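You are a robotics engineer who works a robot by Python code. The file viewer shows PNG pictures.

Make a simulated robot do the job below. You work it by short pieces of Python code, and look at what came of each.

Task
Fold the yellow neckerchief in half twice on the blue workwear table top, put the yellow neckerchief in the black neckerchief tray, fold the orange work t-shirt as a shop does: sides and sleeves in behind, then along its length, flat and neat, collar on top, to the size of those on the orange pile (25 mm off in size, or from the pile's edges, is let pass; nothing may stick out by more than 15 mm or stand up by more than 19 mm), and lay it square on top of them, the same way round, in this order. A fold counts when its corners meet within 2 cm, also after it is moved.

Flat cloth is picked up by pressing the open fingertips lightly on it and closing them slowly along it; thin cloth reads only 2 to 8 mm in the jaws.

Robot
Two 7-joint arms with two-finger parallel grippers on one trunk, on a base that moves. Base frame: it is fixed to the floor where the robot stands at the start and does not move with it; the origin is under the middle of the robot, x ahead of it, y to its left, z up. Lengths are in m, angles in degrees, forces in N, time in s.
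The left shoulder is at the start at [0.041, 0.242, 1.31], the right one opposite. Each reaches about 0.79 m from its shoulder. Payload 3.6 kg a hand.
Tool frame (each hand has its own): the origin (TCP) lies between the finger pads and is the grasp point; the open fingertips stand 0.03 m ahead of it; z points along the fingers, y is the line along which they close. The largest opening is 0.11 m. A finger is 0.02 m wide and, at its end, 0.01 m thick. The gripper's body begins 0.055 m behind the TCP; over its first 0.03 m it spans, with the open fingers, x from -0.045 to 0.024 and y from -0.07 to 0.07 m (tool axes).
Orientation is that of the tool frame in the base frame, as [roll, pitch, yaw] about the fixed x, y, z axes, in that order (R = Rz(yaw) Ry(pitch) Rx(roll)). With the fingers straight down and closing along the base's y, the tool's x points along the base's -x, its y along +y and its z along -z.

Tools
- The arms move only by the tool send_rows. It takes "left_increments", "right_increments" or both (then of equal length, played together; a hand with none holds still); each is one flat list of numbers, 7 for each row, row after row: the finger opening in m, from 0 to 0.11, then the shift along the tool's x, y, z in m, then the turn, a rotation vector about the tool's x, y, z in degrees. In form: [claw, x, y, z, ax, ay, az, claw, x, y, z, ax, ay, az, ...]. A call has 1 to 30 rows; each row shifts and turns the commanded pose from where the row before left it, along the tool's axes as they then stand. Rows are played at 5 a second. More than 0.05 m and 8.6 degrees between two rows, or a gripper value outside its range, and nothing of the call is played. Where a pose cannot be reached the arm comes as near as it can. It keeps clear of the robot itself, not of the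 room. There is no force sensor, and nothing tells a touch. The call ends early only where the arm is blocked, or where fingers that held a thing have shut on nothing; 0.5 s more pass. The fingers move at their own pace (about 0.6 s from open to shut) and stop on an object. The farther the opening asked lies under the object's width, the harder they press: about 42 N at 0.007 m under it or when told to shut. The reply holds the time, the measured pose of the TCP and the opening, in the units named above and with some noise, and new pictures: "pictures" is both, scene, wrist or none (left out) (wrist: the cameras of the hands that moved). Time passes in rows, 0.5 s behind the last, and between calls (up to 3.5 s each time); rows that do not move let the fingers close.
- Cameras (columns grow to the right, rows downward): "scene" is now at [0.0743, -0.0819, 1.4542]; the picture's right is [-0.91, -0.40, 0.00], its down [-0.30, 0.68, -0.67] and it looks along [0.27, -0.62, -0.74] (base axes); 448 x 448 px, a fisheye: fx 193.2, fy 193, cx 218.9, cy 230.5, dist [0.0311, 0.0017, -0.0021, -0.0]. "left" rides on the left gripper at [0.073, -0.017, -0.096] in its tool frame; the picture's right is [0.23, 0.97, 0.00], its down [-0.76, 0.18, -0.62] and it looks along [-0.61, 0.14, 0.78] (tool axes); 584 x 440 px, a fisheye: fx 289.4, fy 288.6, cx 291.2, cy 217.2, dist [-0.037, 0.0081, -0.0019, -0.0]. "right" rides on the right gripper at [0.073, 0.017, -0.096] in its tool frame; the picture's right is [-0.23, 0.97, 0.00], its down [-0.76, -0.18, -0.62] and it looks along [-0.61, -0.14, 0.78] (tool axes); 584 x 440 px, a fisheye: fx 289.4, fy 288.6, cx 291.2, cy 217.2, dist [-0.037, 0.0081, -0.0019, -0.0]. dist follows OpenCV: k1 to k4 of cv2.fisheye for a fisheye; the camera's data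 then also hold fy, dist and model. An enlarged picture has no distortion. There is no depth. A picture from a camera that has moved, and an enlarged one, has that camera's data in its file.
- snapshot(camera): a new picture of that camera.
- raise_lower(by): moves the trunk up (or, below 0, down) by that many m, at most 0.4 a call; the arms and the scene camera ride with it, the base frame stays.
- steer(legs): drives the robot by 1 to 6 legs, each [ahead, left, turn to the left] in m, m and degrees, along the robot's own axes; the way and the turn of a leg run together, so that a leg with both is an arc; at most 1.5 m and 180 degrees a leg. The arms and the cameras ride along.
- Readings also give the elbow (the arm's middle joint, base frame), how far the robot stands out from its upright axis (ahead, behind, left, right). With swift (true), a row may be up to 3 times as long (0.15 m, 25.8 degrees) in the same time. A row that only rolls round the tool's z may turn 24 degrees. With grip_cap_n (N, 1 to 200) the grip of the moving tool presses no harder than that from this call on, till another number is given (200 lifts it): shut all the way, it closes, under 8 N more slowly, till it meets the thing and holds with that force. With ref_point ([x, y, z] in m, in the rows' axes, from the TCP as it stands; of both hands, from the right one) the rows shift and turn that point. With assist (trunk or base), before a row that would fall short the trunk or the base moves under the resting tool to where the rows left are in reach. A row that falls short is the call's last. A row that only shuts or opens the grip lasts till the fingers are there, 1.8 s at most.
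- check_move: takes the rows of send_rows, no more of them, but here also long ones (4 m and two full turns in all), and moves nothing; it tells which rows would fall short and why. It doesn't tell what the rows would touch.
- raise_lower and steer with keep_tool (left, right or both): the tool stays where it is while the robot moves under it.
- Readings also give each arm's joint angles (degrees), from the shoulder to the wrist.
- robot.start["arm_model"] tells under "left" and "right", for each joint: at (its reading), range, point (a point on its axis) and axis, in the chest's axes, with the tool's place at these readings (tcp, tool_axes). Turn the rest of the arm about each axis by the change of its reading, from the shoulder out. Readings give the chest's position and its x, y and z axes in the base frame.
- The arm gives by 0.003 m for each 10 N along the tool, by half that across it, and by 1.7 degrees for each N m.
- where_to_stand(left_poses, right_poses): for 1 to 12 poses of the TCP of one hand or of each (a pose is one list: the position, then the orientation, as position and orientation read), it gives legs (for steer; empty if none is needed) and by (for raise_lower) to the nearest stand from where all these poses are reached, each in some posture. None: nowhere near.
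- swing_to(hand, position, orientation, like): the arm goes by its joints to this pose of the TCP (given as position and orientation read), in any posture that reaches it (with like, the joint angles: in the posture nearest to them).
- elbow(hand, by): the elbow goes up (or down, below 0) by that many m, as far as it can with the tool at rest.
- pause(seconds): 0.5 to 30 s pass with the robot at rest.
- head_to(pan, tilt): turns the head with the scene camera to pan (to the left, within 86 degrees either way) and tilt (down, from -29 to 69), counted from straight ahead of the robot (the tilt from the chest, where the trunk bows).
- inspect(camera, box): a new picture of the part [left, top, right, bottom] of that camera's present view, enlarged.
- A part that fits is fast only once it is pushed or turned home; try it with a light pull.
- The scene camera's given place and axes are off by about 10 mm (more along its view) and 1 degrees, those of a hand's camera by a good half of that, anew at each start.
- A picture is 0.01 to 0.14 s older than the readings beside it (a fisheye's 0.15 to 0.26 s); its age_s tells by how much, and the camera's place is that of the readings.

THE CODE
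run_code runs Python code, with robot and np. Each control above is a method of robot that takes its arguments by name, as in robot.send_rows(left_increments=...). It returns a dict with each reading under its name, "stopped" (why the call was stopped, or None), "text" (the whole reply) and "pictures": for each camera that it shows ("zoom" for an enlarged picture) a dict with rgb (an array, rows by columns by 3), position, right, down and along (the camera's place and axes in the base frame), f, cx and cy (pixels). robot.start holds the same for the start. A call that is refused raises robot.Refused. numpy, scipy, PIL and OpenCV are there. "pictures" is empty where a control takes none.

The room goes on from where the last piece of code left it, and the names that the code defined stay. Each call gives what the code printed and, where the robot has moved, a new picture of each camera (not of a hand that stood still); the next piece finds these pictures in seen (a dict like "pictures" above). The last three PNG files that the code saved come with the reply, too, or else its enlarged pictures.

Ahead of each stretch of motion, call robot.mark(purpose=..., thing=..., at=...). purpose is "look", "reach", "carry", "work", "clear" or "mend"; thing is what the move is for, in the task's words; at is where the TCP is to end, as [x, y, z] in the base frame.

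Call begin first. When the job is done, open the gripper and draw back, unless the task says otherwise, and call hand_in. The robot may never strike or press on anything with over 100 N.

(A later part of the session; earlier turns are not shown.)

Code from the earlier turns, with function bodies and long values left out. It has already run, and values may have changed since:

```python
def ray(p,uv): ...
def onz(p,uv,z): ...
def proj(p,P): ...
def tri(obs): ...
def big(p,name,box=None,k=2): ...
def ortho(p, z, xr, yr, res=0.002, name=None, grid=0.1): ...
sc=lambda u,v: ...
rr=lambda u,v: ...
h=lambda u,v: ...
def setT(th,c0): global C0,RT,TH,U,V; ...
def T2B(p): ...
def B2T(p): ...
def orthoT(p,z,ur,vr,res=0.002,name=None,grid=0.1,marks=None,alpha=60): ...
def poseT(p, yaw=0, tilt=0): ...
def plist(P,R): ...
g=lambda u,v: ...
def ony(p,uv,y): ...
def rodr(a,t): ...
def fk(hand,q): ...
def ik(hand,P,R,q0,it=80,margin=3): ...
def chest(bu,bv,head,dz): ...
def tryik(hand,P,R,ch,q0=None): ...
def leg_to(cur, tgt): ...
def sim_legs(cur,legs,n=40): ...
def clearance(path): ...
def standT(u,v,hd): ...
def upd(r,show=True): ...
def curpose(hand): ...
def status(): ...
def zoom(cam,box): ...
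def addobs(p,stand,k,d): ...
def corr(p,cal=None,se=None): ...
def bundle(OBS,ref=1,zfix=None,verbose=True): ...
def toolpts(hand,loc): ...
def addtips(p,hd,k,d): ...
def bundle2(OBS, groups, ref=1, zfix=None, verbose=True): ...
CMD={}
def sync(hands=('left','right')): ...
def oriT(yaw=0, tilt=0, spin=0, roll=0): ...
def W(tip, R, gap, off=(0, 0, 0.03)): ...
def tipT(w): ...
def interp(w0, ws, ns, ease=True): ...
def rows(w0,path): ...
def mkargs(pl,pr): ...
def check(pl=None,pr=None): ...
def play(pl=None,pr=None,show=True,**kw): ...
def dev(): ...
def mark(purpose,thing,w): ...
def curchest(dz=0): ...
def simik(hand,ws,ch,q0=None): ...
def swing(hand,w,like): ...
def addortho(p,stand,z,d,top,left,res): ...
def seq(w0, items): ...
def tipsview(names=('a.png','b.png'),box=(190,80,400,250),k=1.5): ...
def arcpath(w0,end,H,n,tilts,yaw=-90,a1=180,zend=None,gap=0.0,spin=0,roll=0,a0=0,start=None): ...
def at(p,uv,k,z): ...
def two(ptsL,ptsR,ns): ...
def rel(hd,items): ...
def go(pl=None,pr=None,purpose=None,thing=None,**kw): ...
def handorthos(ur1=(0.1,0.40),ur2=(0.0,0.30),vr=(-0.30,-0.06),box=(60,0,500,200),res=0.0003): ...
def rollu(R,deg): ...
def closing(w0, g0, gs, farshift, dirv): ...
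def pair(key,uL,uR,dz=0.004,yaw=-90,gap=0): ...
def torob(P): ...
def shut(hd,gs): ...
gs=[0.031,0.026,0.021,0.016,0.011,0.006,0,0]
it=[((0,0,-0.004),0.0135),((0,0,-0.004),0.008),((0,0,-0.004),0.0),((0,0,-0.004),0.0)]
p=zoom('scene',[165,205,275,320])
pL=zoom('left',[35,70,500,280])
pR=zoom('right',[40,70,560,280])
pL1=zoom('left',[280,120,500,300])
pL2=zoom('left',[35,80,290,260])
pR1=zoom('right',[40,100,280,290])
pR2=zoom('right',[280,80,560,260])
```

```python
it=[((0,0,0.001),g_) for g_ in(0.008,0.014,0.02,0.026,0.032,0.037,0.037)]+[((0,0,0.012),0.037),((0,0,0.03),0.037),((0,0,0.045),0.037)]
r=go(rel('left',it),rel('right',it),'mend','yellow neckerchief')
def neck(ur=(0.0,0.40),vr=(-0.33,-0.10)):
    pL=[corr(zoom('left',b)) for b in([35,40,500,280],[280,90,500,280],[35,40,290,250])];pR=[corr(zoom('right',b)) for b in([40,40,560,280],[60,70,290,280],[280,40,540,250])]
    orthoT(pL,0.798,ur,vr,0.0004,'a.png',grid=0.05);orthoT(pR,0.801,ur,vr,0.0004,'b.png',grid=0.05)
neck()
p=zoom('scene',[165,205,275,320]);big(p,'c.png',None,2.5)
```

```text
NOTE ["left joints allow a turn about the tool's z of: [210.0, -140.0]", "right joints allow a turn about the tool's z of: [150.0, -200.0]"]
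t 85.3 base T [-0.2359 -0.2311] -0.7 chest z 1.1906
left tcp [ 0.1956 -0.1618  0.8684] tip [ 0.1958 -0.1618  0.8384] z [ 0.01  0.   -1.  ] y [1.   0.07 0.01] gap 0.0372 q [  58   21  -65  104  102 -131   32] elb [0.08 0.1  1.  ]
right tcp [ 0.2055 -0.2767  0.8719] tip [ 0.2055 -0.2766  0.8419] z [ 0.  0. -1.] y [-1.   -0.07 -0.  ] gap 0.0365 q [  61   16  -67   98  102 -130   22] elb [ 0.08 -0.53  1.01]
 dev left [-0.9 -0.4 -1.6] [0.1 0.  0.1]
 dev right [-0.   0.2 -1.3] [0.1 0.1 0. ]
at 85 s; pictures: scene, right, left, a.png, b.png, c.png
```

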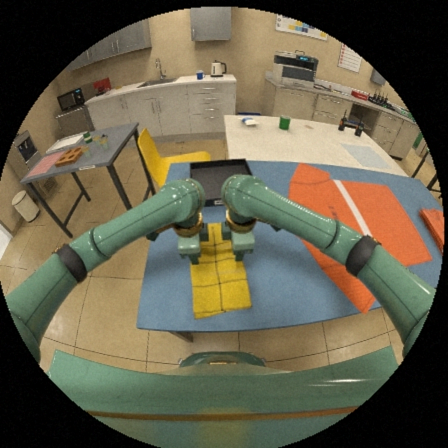

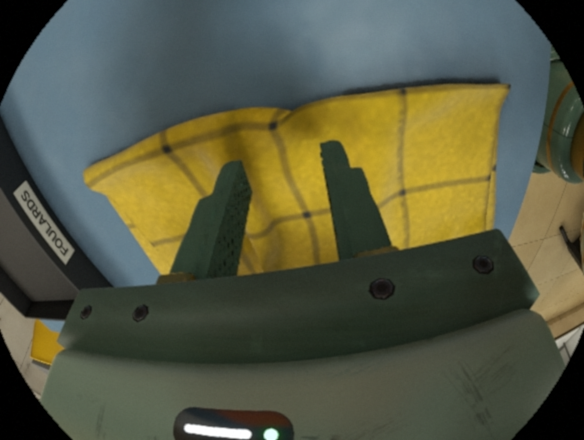

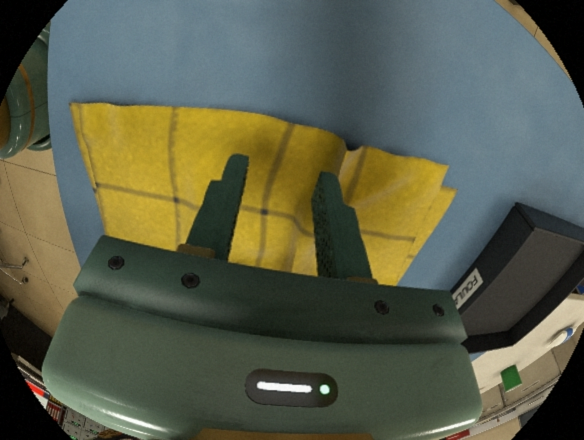

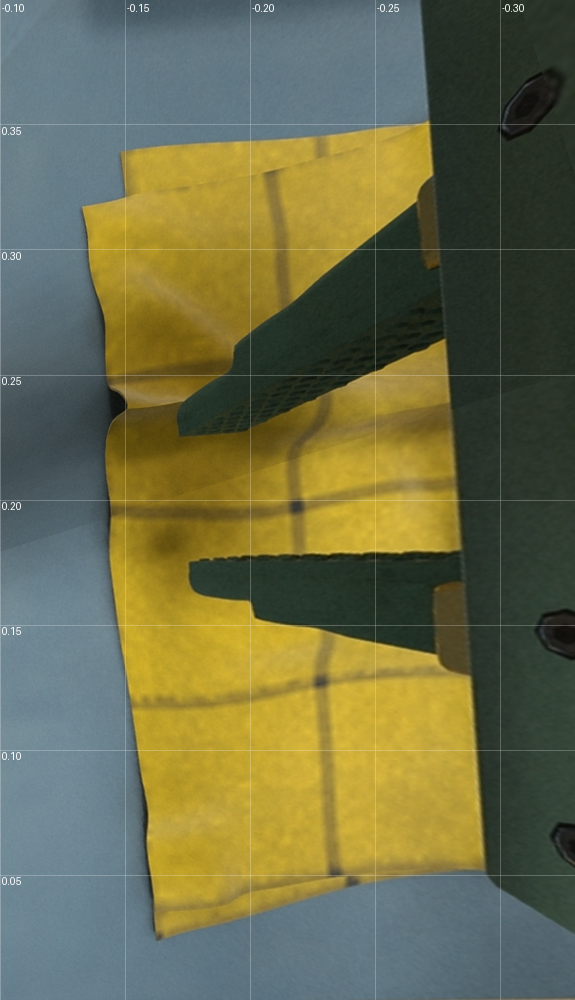

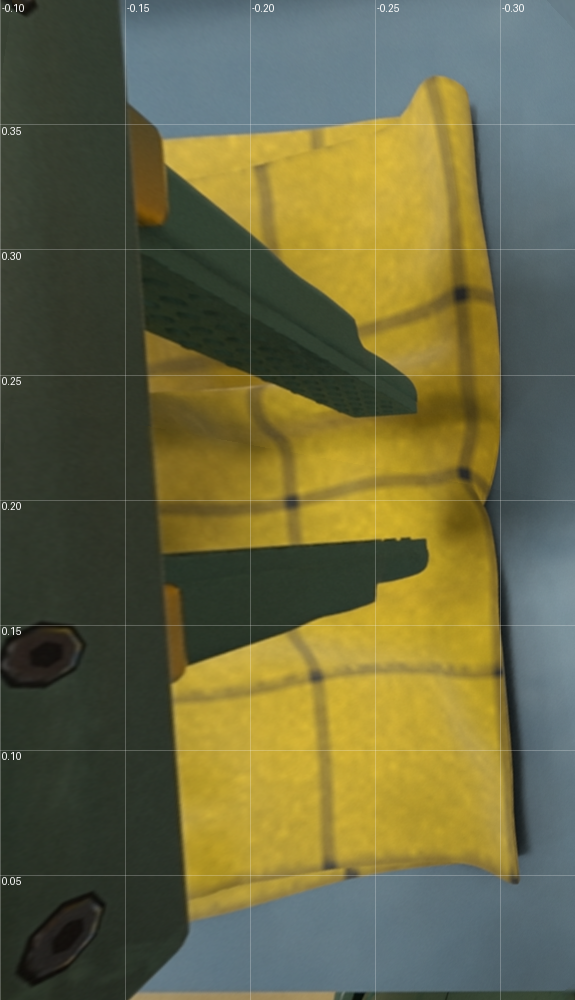

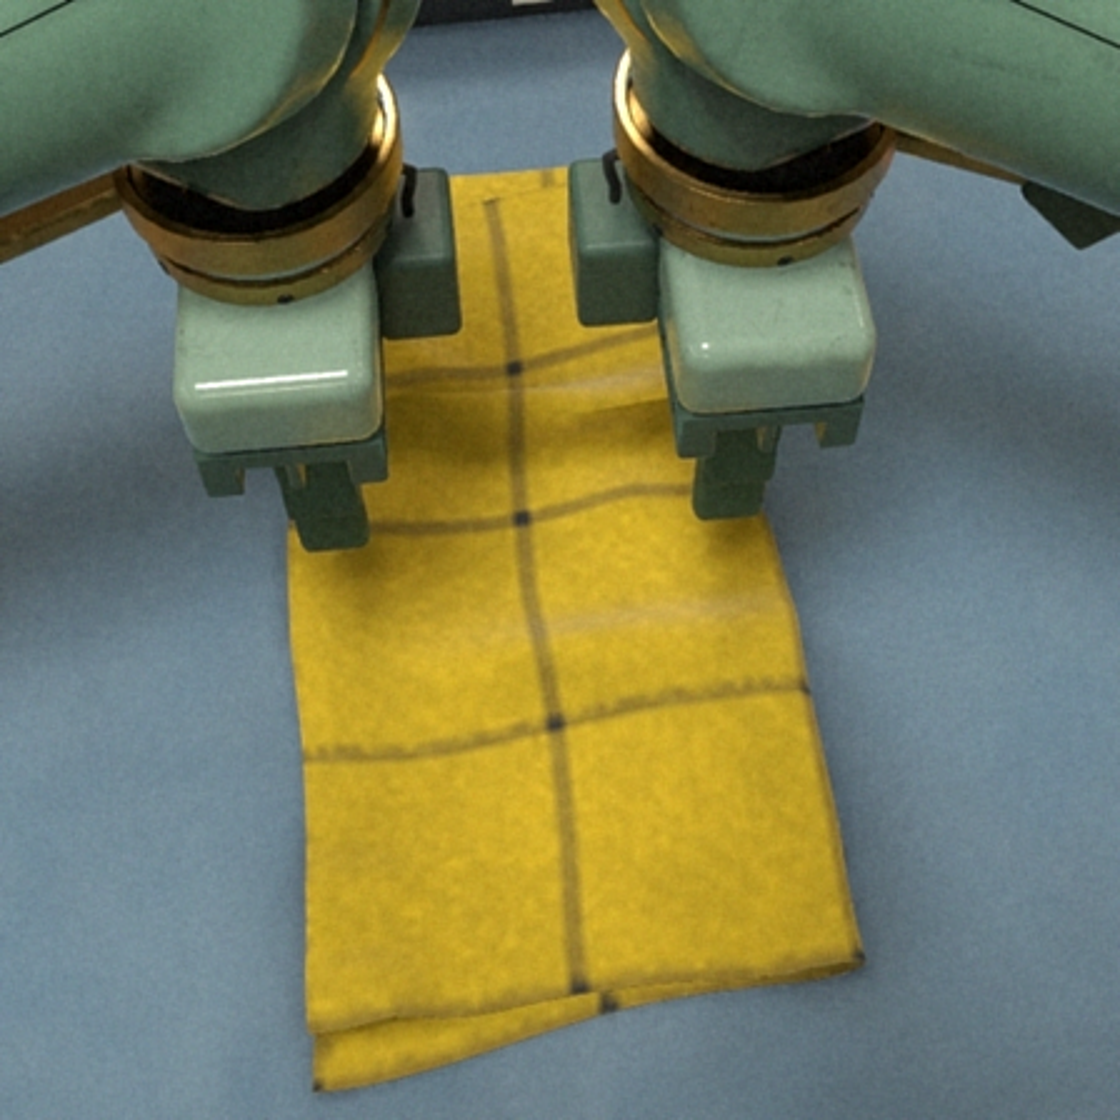

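```python
for vl,vr_,ll,lr in[(-0.184,-0.281,0,0),(-0.182,-0.283,0,0),(-0.184,-0.279,0,6),(-0.184,-0.279,3,8),(-0.184,-0.278,4,10)]:
    wl=W([0.190,vl,0.7945],oriT(8,0,-90,roll=-ll),0.044);wr=W([0.208,vr_,0.798],oriT(8,0,90,roll=lr),0.044)
    pl,pr=two([wl],[wr],[4]);print(vl,vr_,ll,lr,np.round(RT.T@wl[1][:,2],2),np.round(RT.T@wr[1][:,2],2),robot.check_move(**mkargs(pl,pr))['text'])
```

```text
-0.184 -0.281 0 0 [ 0.  0. -1.] [ 0.  0. -1.] every row is in reach
-0.182 -0.283 0 0 [ 0.  0. -1.] [ 0.  0. -1.] every row is in reach
-0.184 -0.279 0 6 [ 0.  0. -1.] [-0.01  0.1  -0.99] every row is in reach
-0.184 -0.279 3 8 [ 0.01 -0.05 -1.  ] [-0.02  0.14 -0.99] every row is in reach
-0.184 -0.278 4 10 [ 0.01 -0.07 -1.  ] [-0.02  0.17 -0.98] every row is in reach
at 85 s; pictures: scene
```

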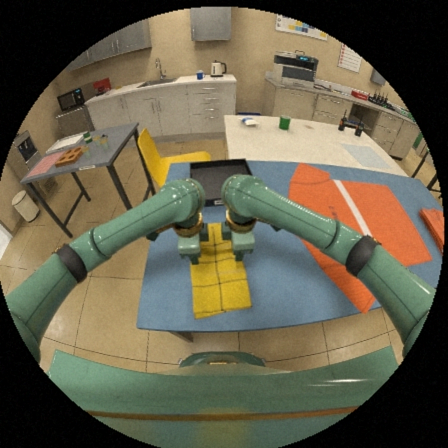

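```python
RL2=oriT(8,0,-90,roll=-2);RR2=oriT(8,0,90,roll=5)
Lw=[W([0.189,-0.183,0.815],RL2,0.04),W([0.189,-0.183,0.795],RL2,0.04)]
Rw=[W([0.204,-0.278,0.819],RR2,0.04),W([0.204,-0.278,0.7987],RR2,0.04)]
pl,pr=two(Lw,Rw,[3,3])
gs=[0.04,0.035,0.030,0.025,0.020,0.015,0.010,0.005,0,0]
pl+=[[pl[-1][0],pl[-1][1],g_] for g_ in gs];pr+=[[pr[-1][0],pr[-1][1],g_] for g_ in gs]
r=go(pl,pr,'reach','yellow neckerchief')
neck()
p=zoom('scene',[165,205,275,320]);big(p,'c.png',None,2.5)
```

```text
NOTE ["left joints allow a turn about the tool's z of: [200.0, -140.0]", "right joints allow a turn about the tool's z of: [160.0, -170.0]"]
t 93.6 base T [-0.2359 -0.2311] -0.7 chest z 1.1903
left tcp [ 0.1883 -0.1829  0.8288] tip [ 0.1886 -0.184   0.7988] z [ 0.01 -0.04 -1.  ] y [0.99 0.14 0.01] gap 0.0027 q [  52   18  -64  100   91 -125   29] elb [0.06 0.08 0.97]
right tcp [ 0.204  -0.2803  0.8326] tip [ 0.2037 -0.2776  0.8027] z [-0.01  0.09 -1.  ] y [-0.99 -0.14 -0.01] gap 0.0062 q [  52   16  -61   96   92 -123    6] elb [ 0.05 -0.54  0.98]
 dev left [-0.4 -1.   3.8] [-0.2 -0.3  0. ]
 dev right [-0.3  0.4  4. ] [ 0.2 -0.3  0.2]
at 94 s; pictures: scene, right, left, a.png, b.png, c.png
```

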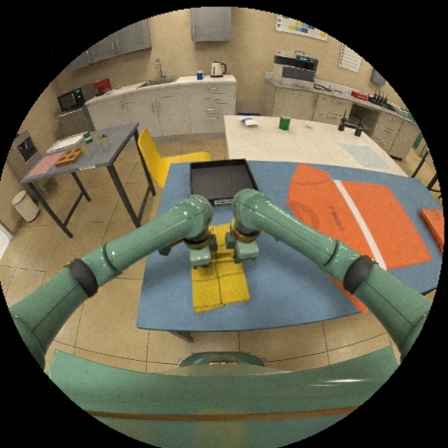

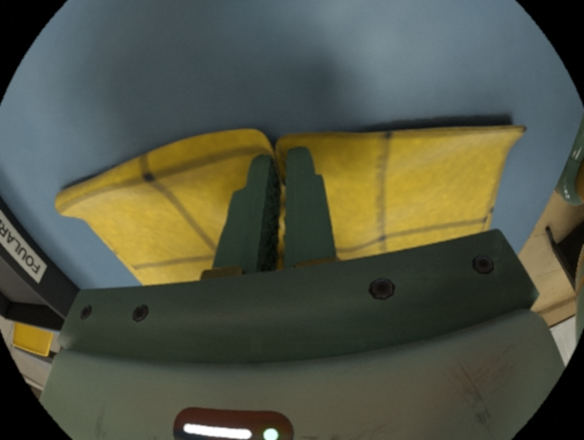

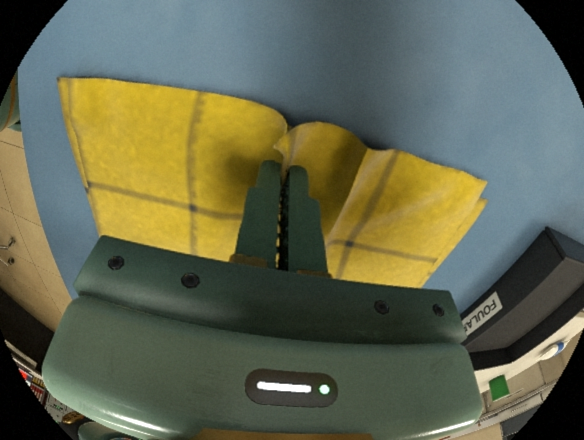

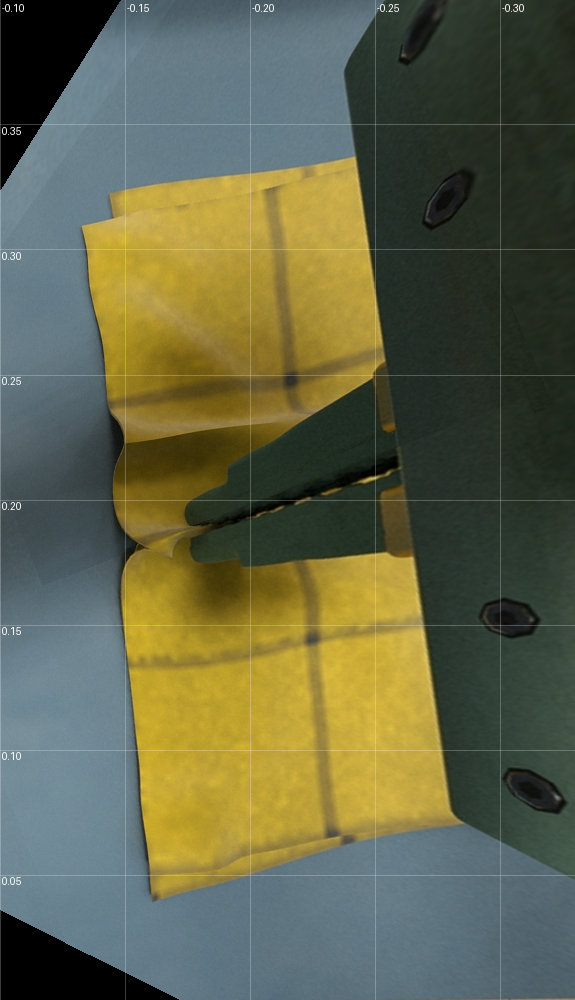

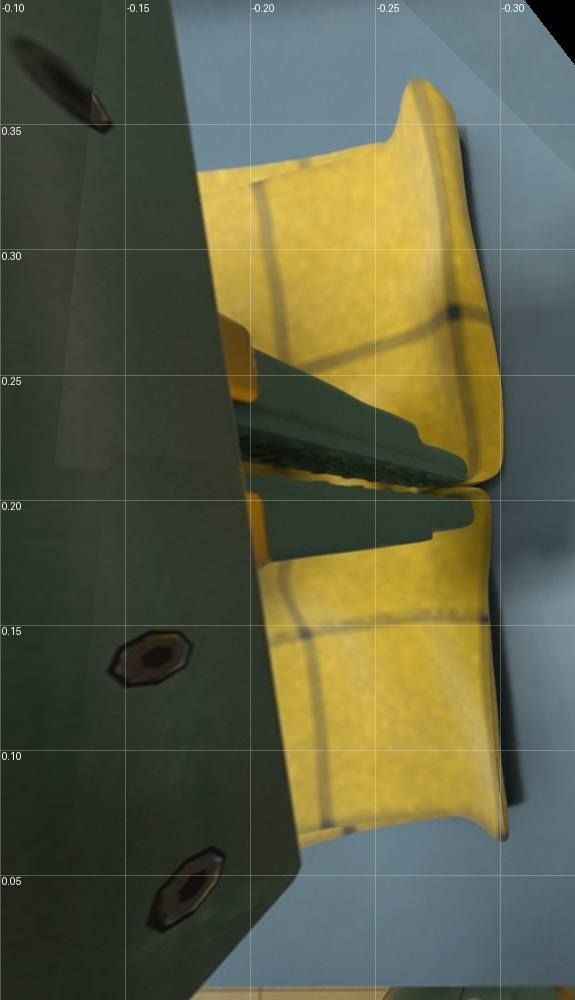

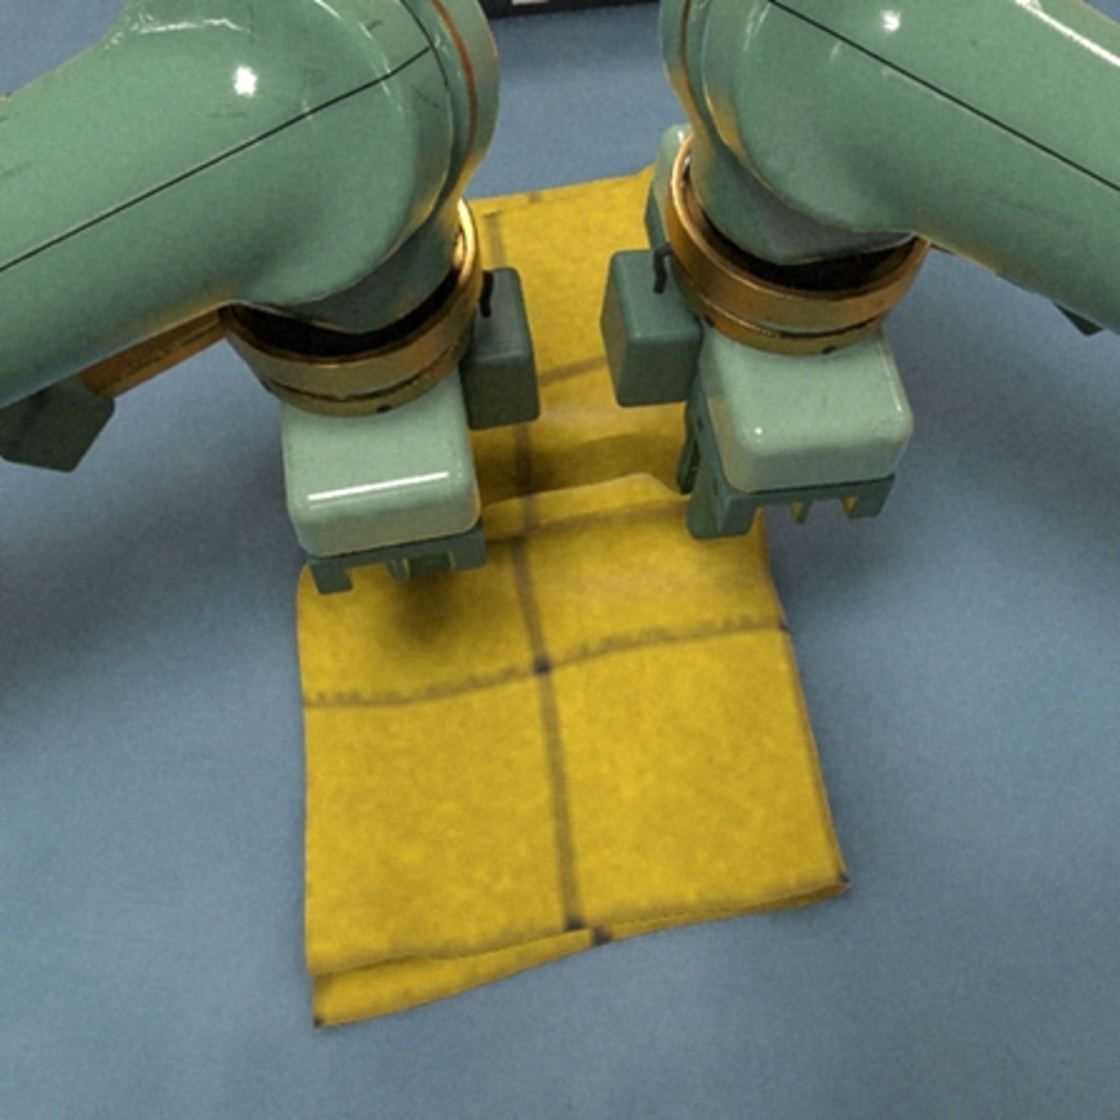

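```python
def grab(yaw,tilt=0):
    # remember both hands relative to their common frame
    global GRP
    Rg=oriT(yaw,tilt);mid=(T2B(tipT(CMD['left']))+T2B(tipT(CMD['right'])))/2
    GRP={hd:(Rg.T@(CMD[hd][0]-mid),Rg.T@CMD[hd][1]) for hd in('left','right')};return B2T(mid)
def gw(p,yaw,tilt,gap=0,spread=0):
    Rg=oriT(yaw,tilt);return [[T2B(p)+Rg@(GRP[hd][0]+np.array([0,sg*spread/2,0])),Rg@GRP[hd][1],gap] for hd,sg in(('left',1),('right',-1))]
def gpath(keys,ns,start=None):
    ws=[gw(*k) for k in keys];s_=start or (CMD['left'],CMD['right'])
    return interp(s_[0],[w[0] for w in ws],ns),interp(s_[1],[w[1] for w in ws],ns)
m=grab(8);print(m)
pl,pr=gpath([([0.197,-0.2305,0.85],8,0),([0.25,-0.235,0.945],4,3),([0.335,-0.24,0.98],0,8)],[3,4,5])
r=go(pl,pr,'work','yellow neckerchief')
p=zoom('scene',[165,150,285,260]);big(p,'c.png',None,2.5)
tipsview(box=(190,20,390,220),k=1.5);
```

```text
[ 0.1965 -0.2305  0.7969]
NOTE ["left joints allow a turn about the tool's z of: [200.0, -160.0]", "right joints allow a turn about the tool's z of: [170.0, -190.0]"]
t 96.5 base T [-0.2359 -0.2311] -0.7 chest z 1.19
left tcp [ 0.3301 -0.191   1.0058] tip [ 0.3342 -0.1921  0.9761] z [ 0.14 -0.04 -0.99] y [ 0.99 -0.    0.14] gap 0.0027 q [  77    8  -54   77  107 -138   17] elb [0.13 0.03 1.09]
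right tcp [ 0.3321 -0.2901  1.0105] tip [ 0.3362 -0.2877  0.9809] z [ 0.13  0.08 -0.99] y [-0.99 -0.   -0.14] gap 0.0021 q [  79   11  -56   78  107 -132   11] elb [ 0.13 -0.51  1.1 ]
 dev left [-0.3 -0.2 -2. ] [-0.1  0.2 -0.1]
 dev right [ 0.6  0.4 -1.1] [-0.4  0.2  0.1]
at 99 s; pictures: scene, right, left, c.png, a.png, b.png
```

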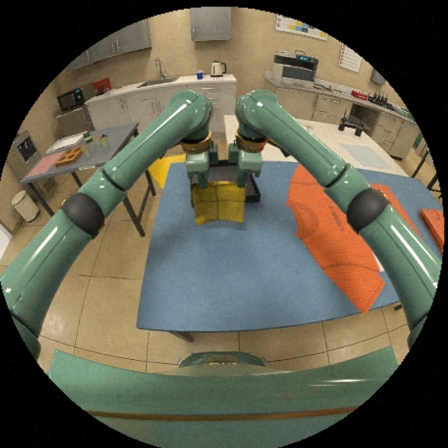

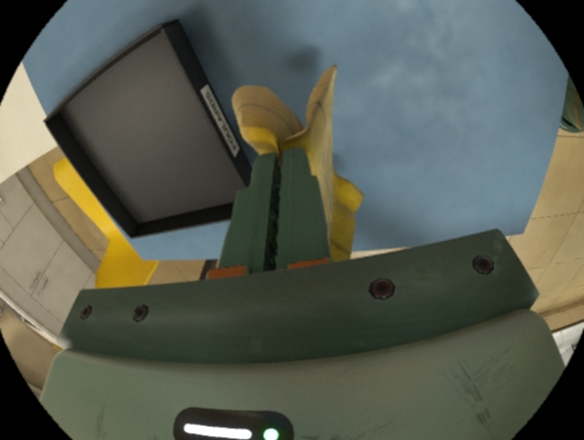

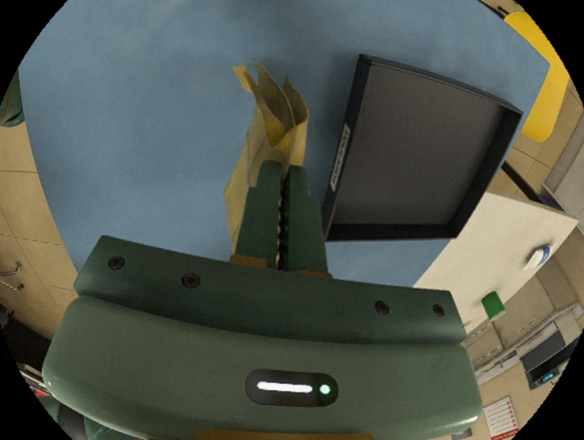

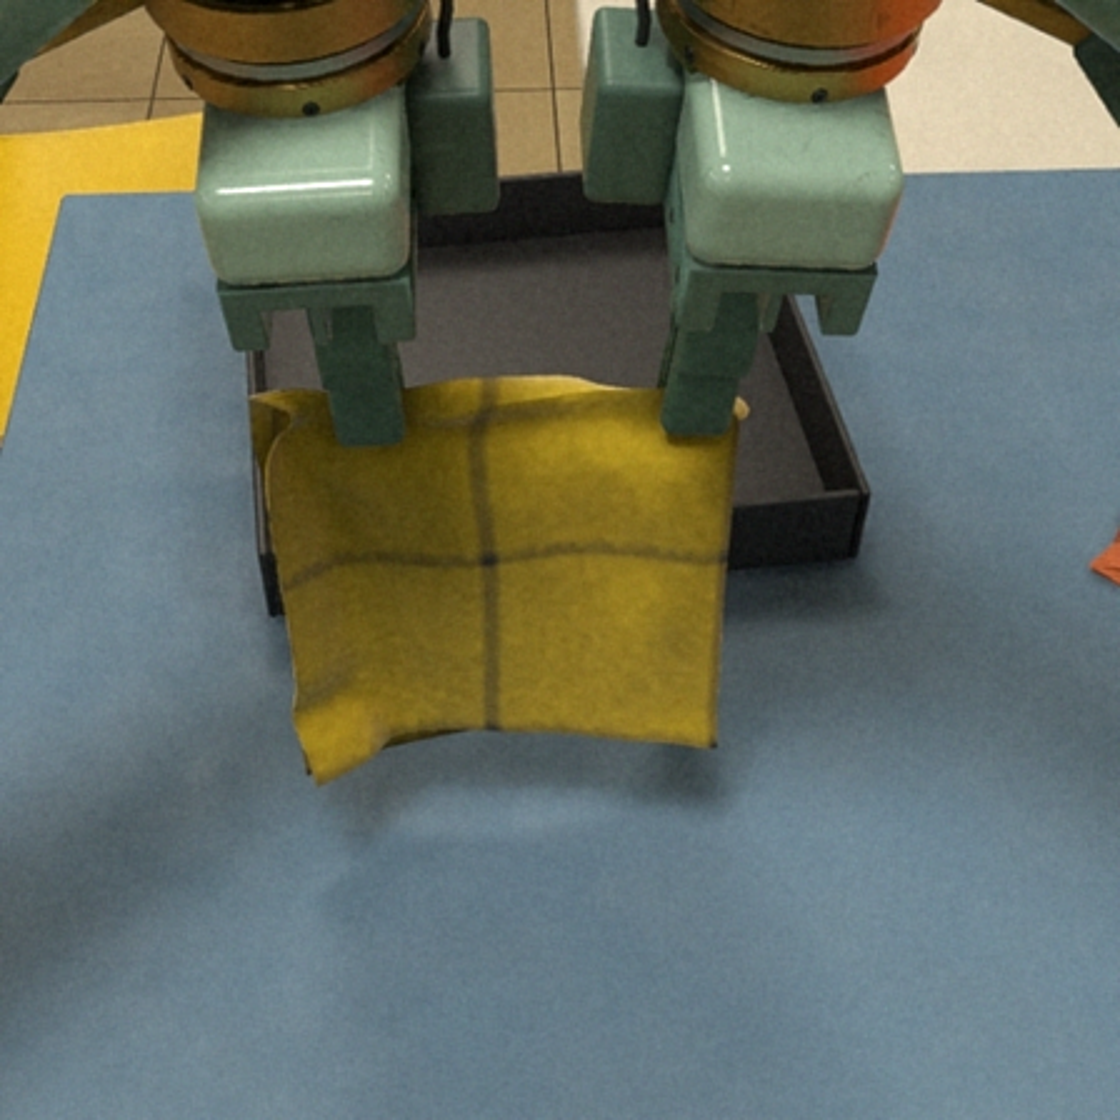

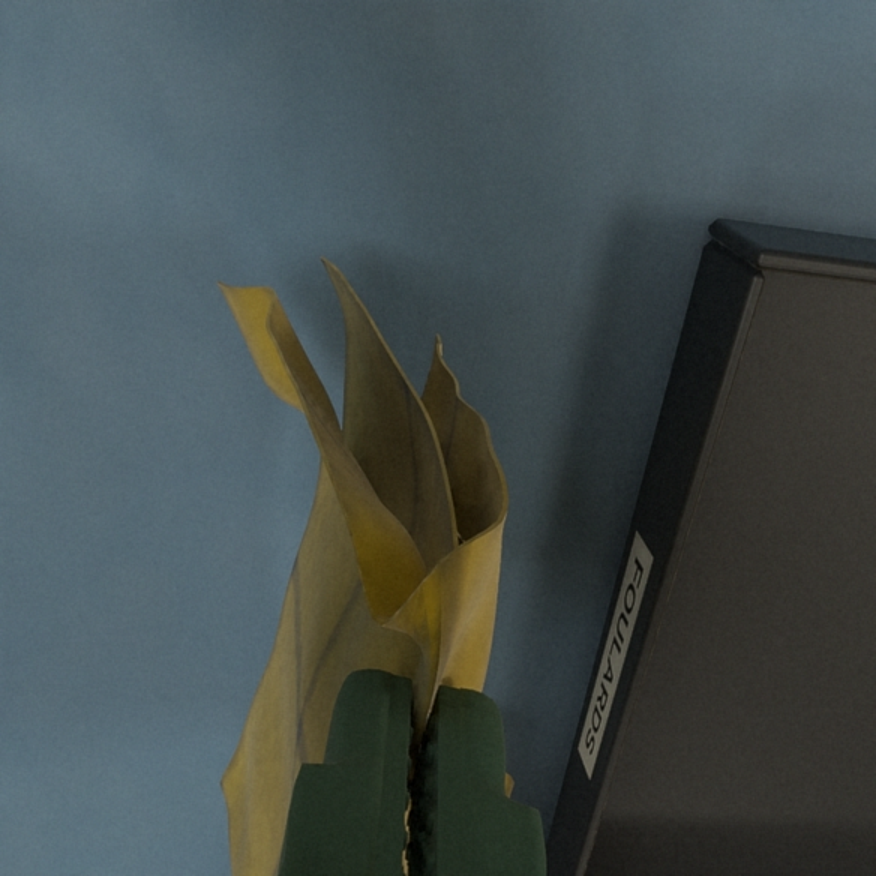

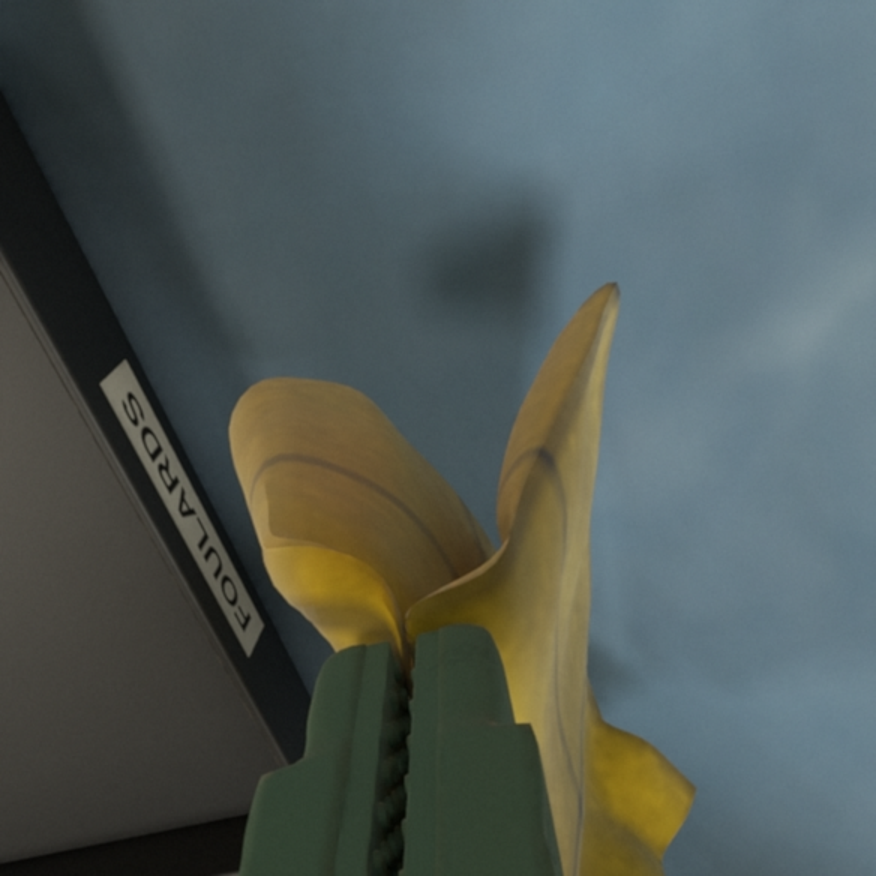

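```python
pl,pr=gpath([([0.09,-0.235,0.965],0,0)],[9]);pl+=[pl[-1]];pr+=[pr[-1]]
a,b_=gpath([([0.13,-0.235,0.937],0,-3),([0.17,-0.235,0.90],0,-8),([0.232,-0.235,0.847],0,-14),([0.275,-0.235,0.812],0,-18)],[3,3,4,4],(pl[-1],pr[-1]))
r=go(pl+a,pr+b_,'work','yellow neckerchief')
if r:
  p=zoom('scene',[170,215,275,305]);orthoT([corr(p)],0.80,(0.08,0.33),(-0.34,-0.11),0.00025,'c.png',grid=0.05)
  pL=zoom('left',[100,50,340,250]);pR=zoom('right',[240,40,480,240]);big(pL,'a.png',None,2);big(pR,'b.png',None,2)
```

```text
NOTE ["left joints allow a turn about the tool's z of: [170.0, -180.0]", "right joints allow a turn about the tool's z of: [180.0, -170.0]"]
t 104.2 base T [-0.236 -0.231] -0.7 chest z 1.1911
left tcp [ 0.2823 -0.1865  0.8363] tip [ 0.273  -0.1876  0.8078] z [-0.31 -0.04 -0.95] y [ 0.95 -0.   -0.31] gap 0.0027 q [  65    1  -56   52  105 -130    0] elb [ 0.11 -0.01  1.03]
right tcp [ 0.2859 -0.2856  0.8401] tip [ 0.2766 -0.2829  0.8117] z [-0.31  0.09 -0.95] y [-0.95 -0.    0.31] gap 0.0021 q [  67    3  -58   51  107 -126   -5] elb [ 0.1  -0.46  1.04]
 dev left [-0.6 -0.6 -2.7] [-0.2  0.1 -0.2]
 dev right [ 0.3  0.2 -1.8] [0.1 0.  0.3]
at 104 s; pictures: scene, right, left, c.png, a.png, b.png
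```

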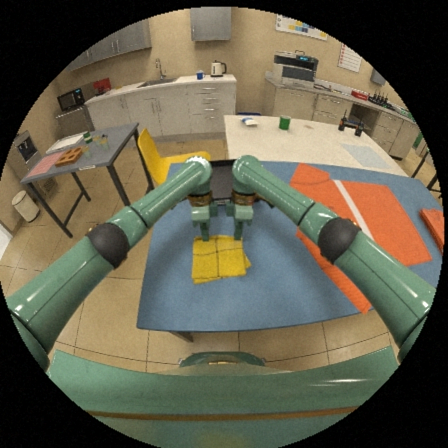

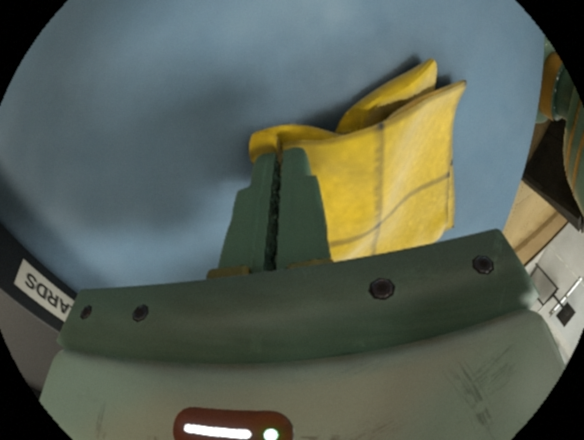

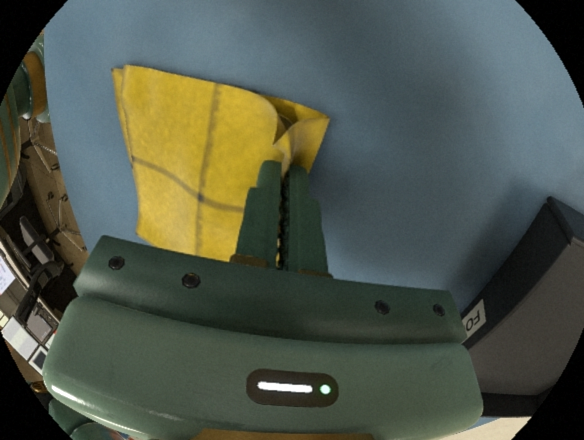

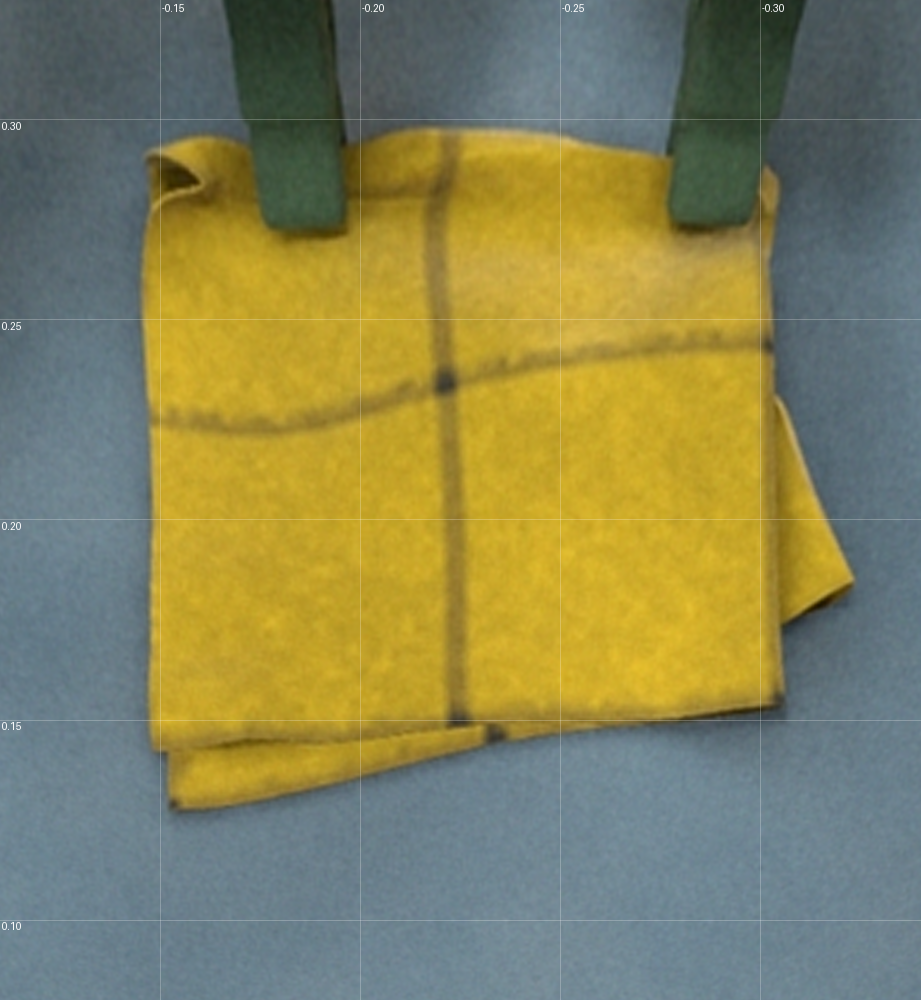

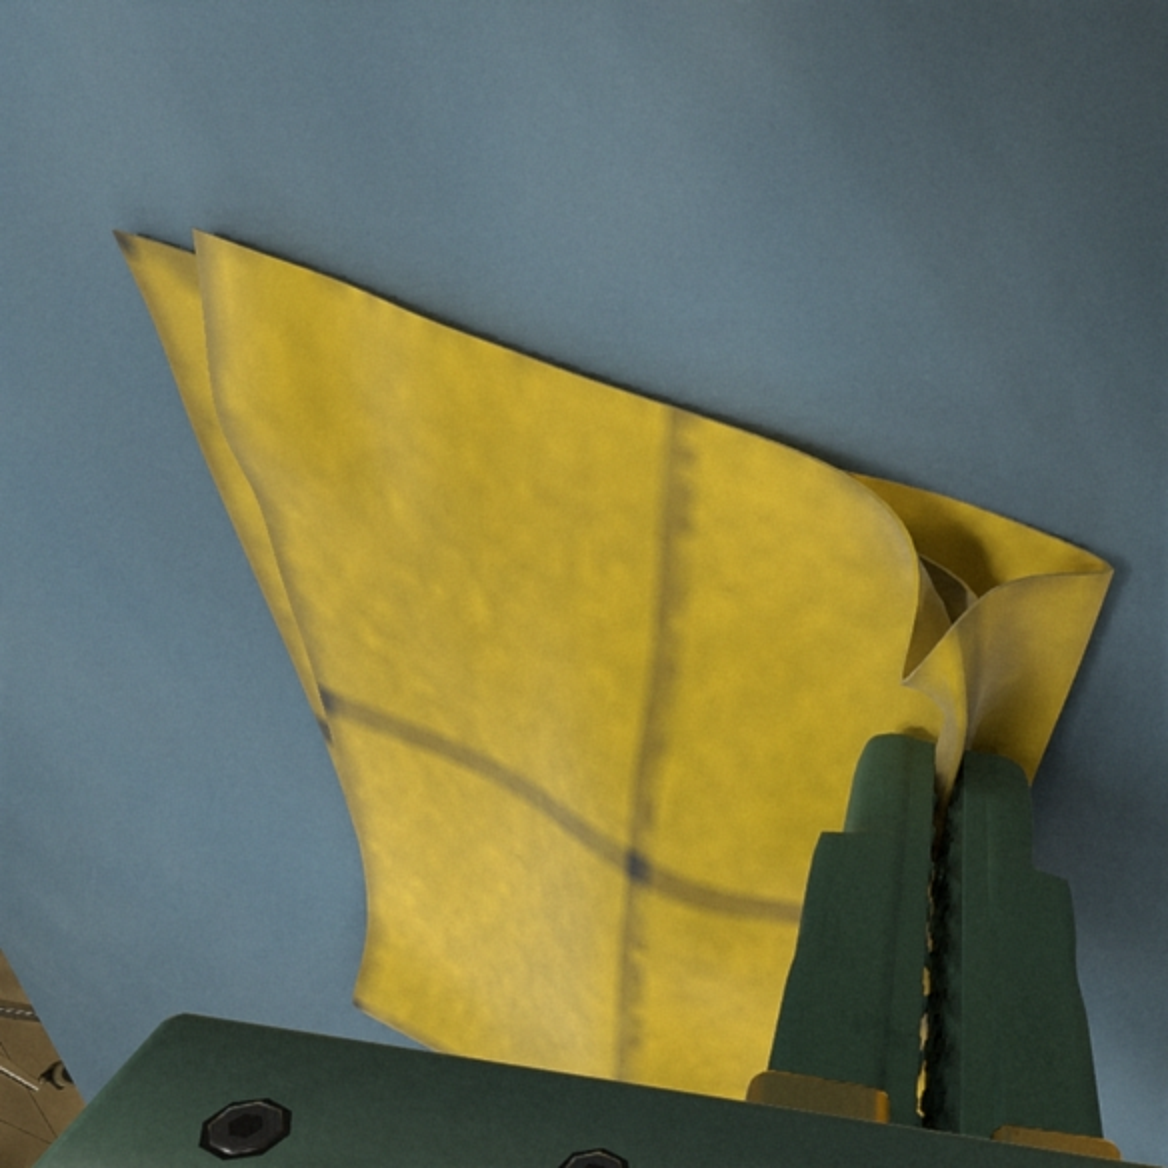

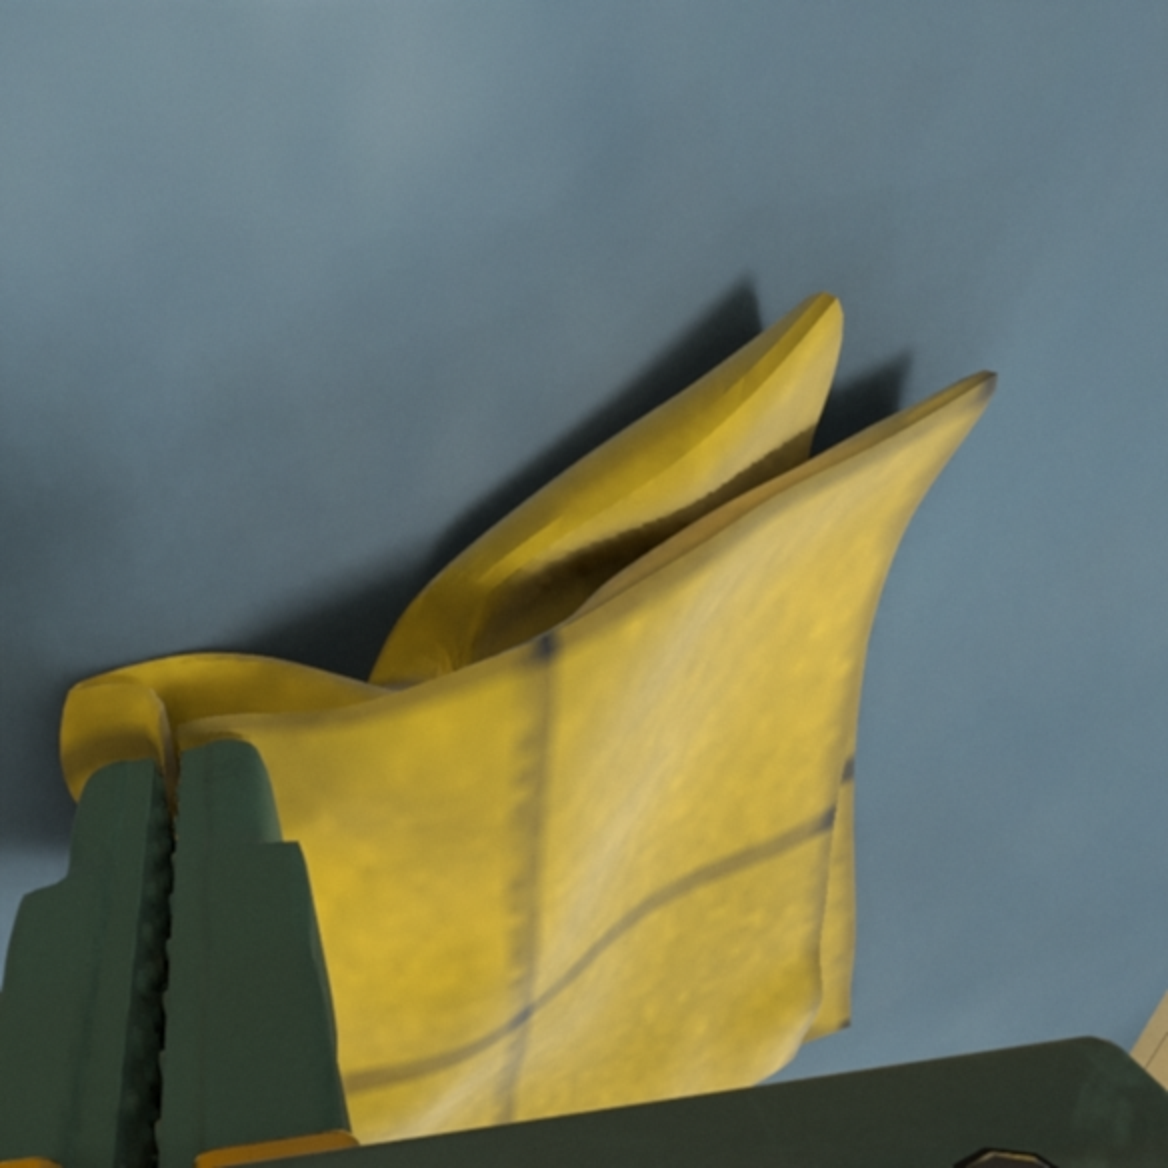

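```python
pl,pr=gpath([([0.255,-0.235,0.87],0,-10),([0.20,-0.235,0.945],0,-3),([0.17,-0.235,0.985],0,0)],[3,4,3])
r=go(pl,pr,'mend','yellow neckerchief')
if r:
  p=zoom('scene',[160,190,290,300]);big(p,'c.png',None,2)
  tipsview(box=(190,20,390,220),k=1.5);
```

```text
NOTE ["left joints allow a turn about the tool's z of: [240.0, -200.0]", "right joints allow a turn about the tool's z of: [200.0, -230.0]"]
t 106.6 base T [-0.236 -0.231] -0.7 chest z 1.1905
left tcp [ 0.1685 -0.186   1.0106] tip [ 0.1684 -0.1871  0.9806] z [-0.   -0.04 -1.  ] y [ 1.  0. -0.] gap 0.0027 q [  82   21  -70  112  132 -136   49] elb [0.13 0.09 1.11]
right tcp [ 0.1707 -0.2857  1.015 ] tip [ 0.1707 -0.2831  0.9851] z [-0.    0.09 -1.  ] y [-1. -0.  0.] gap 0.0021 q [  82   23  -69  113  130 -132   43] elb [ 0.12 -0.57  1.11]
 dev left [-0.8 -0.1 -2.5] [-0.1  0.1  0.1]
 dev right [-0.1 -0.  -1.7] [-0.1  0.1  0.1]
at 108 s; pictures: scene, right, left, c.png, a.png, b.png
```

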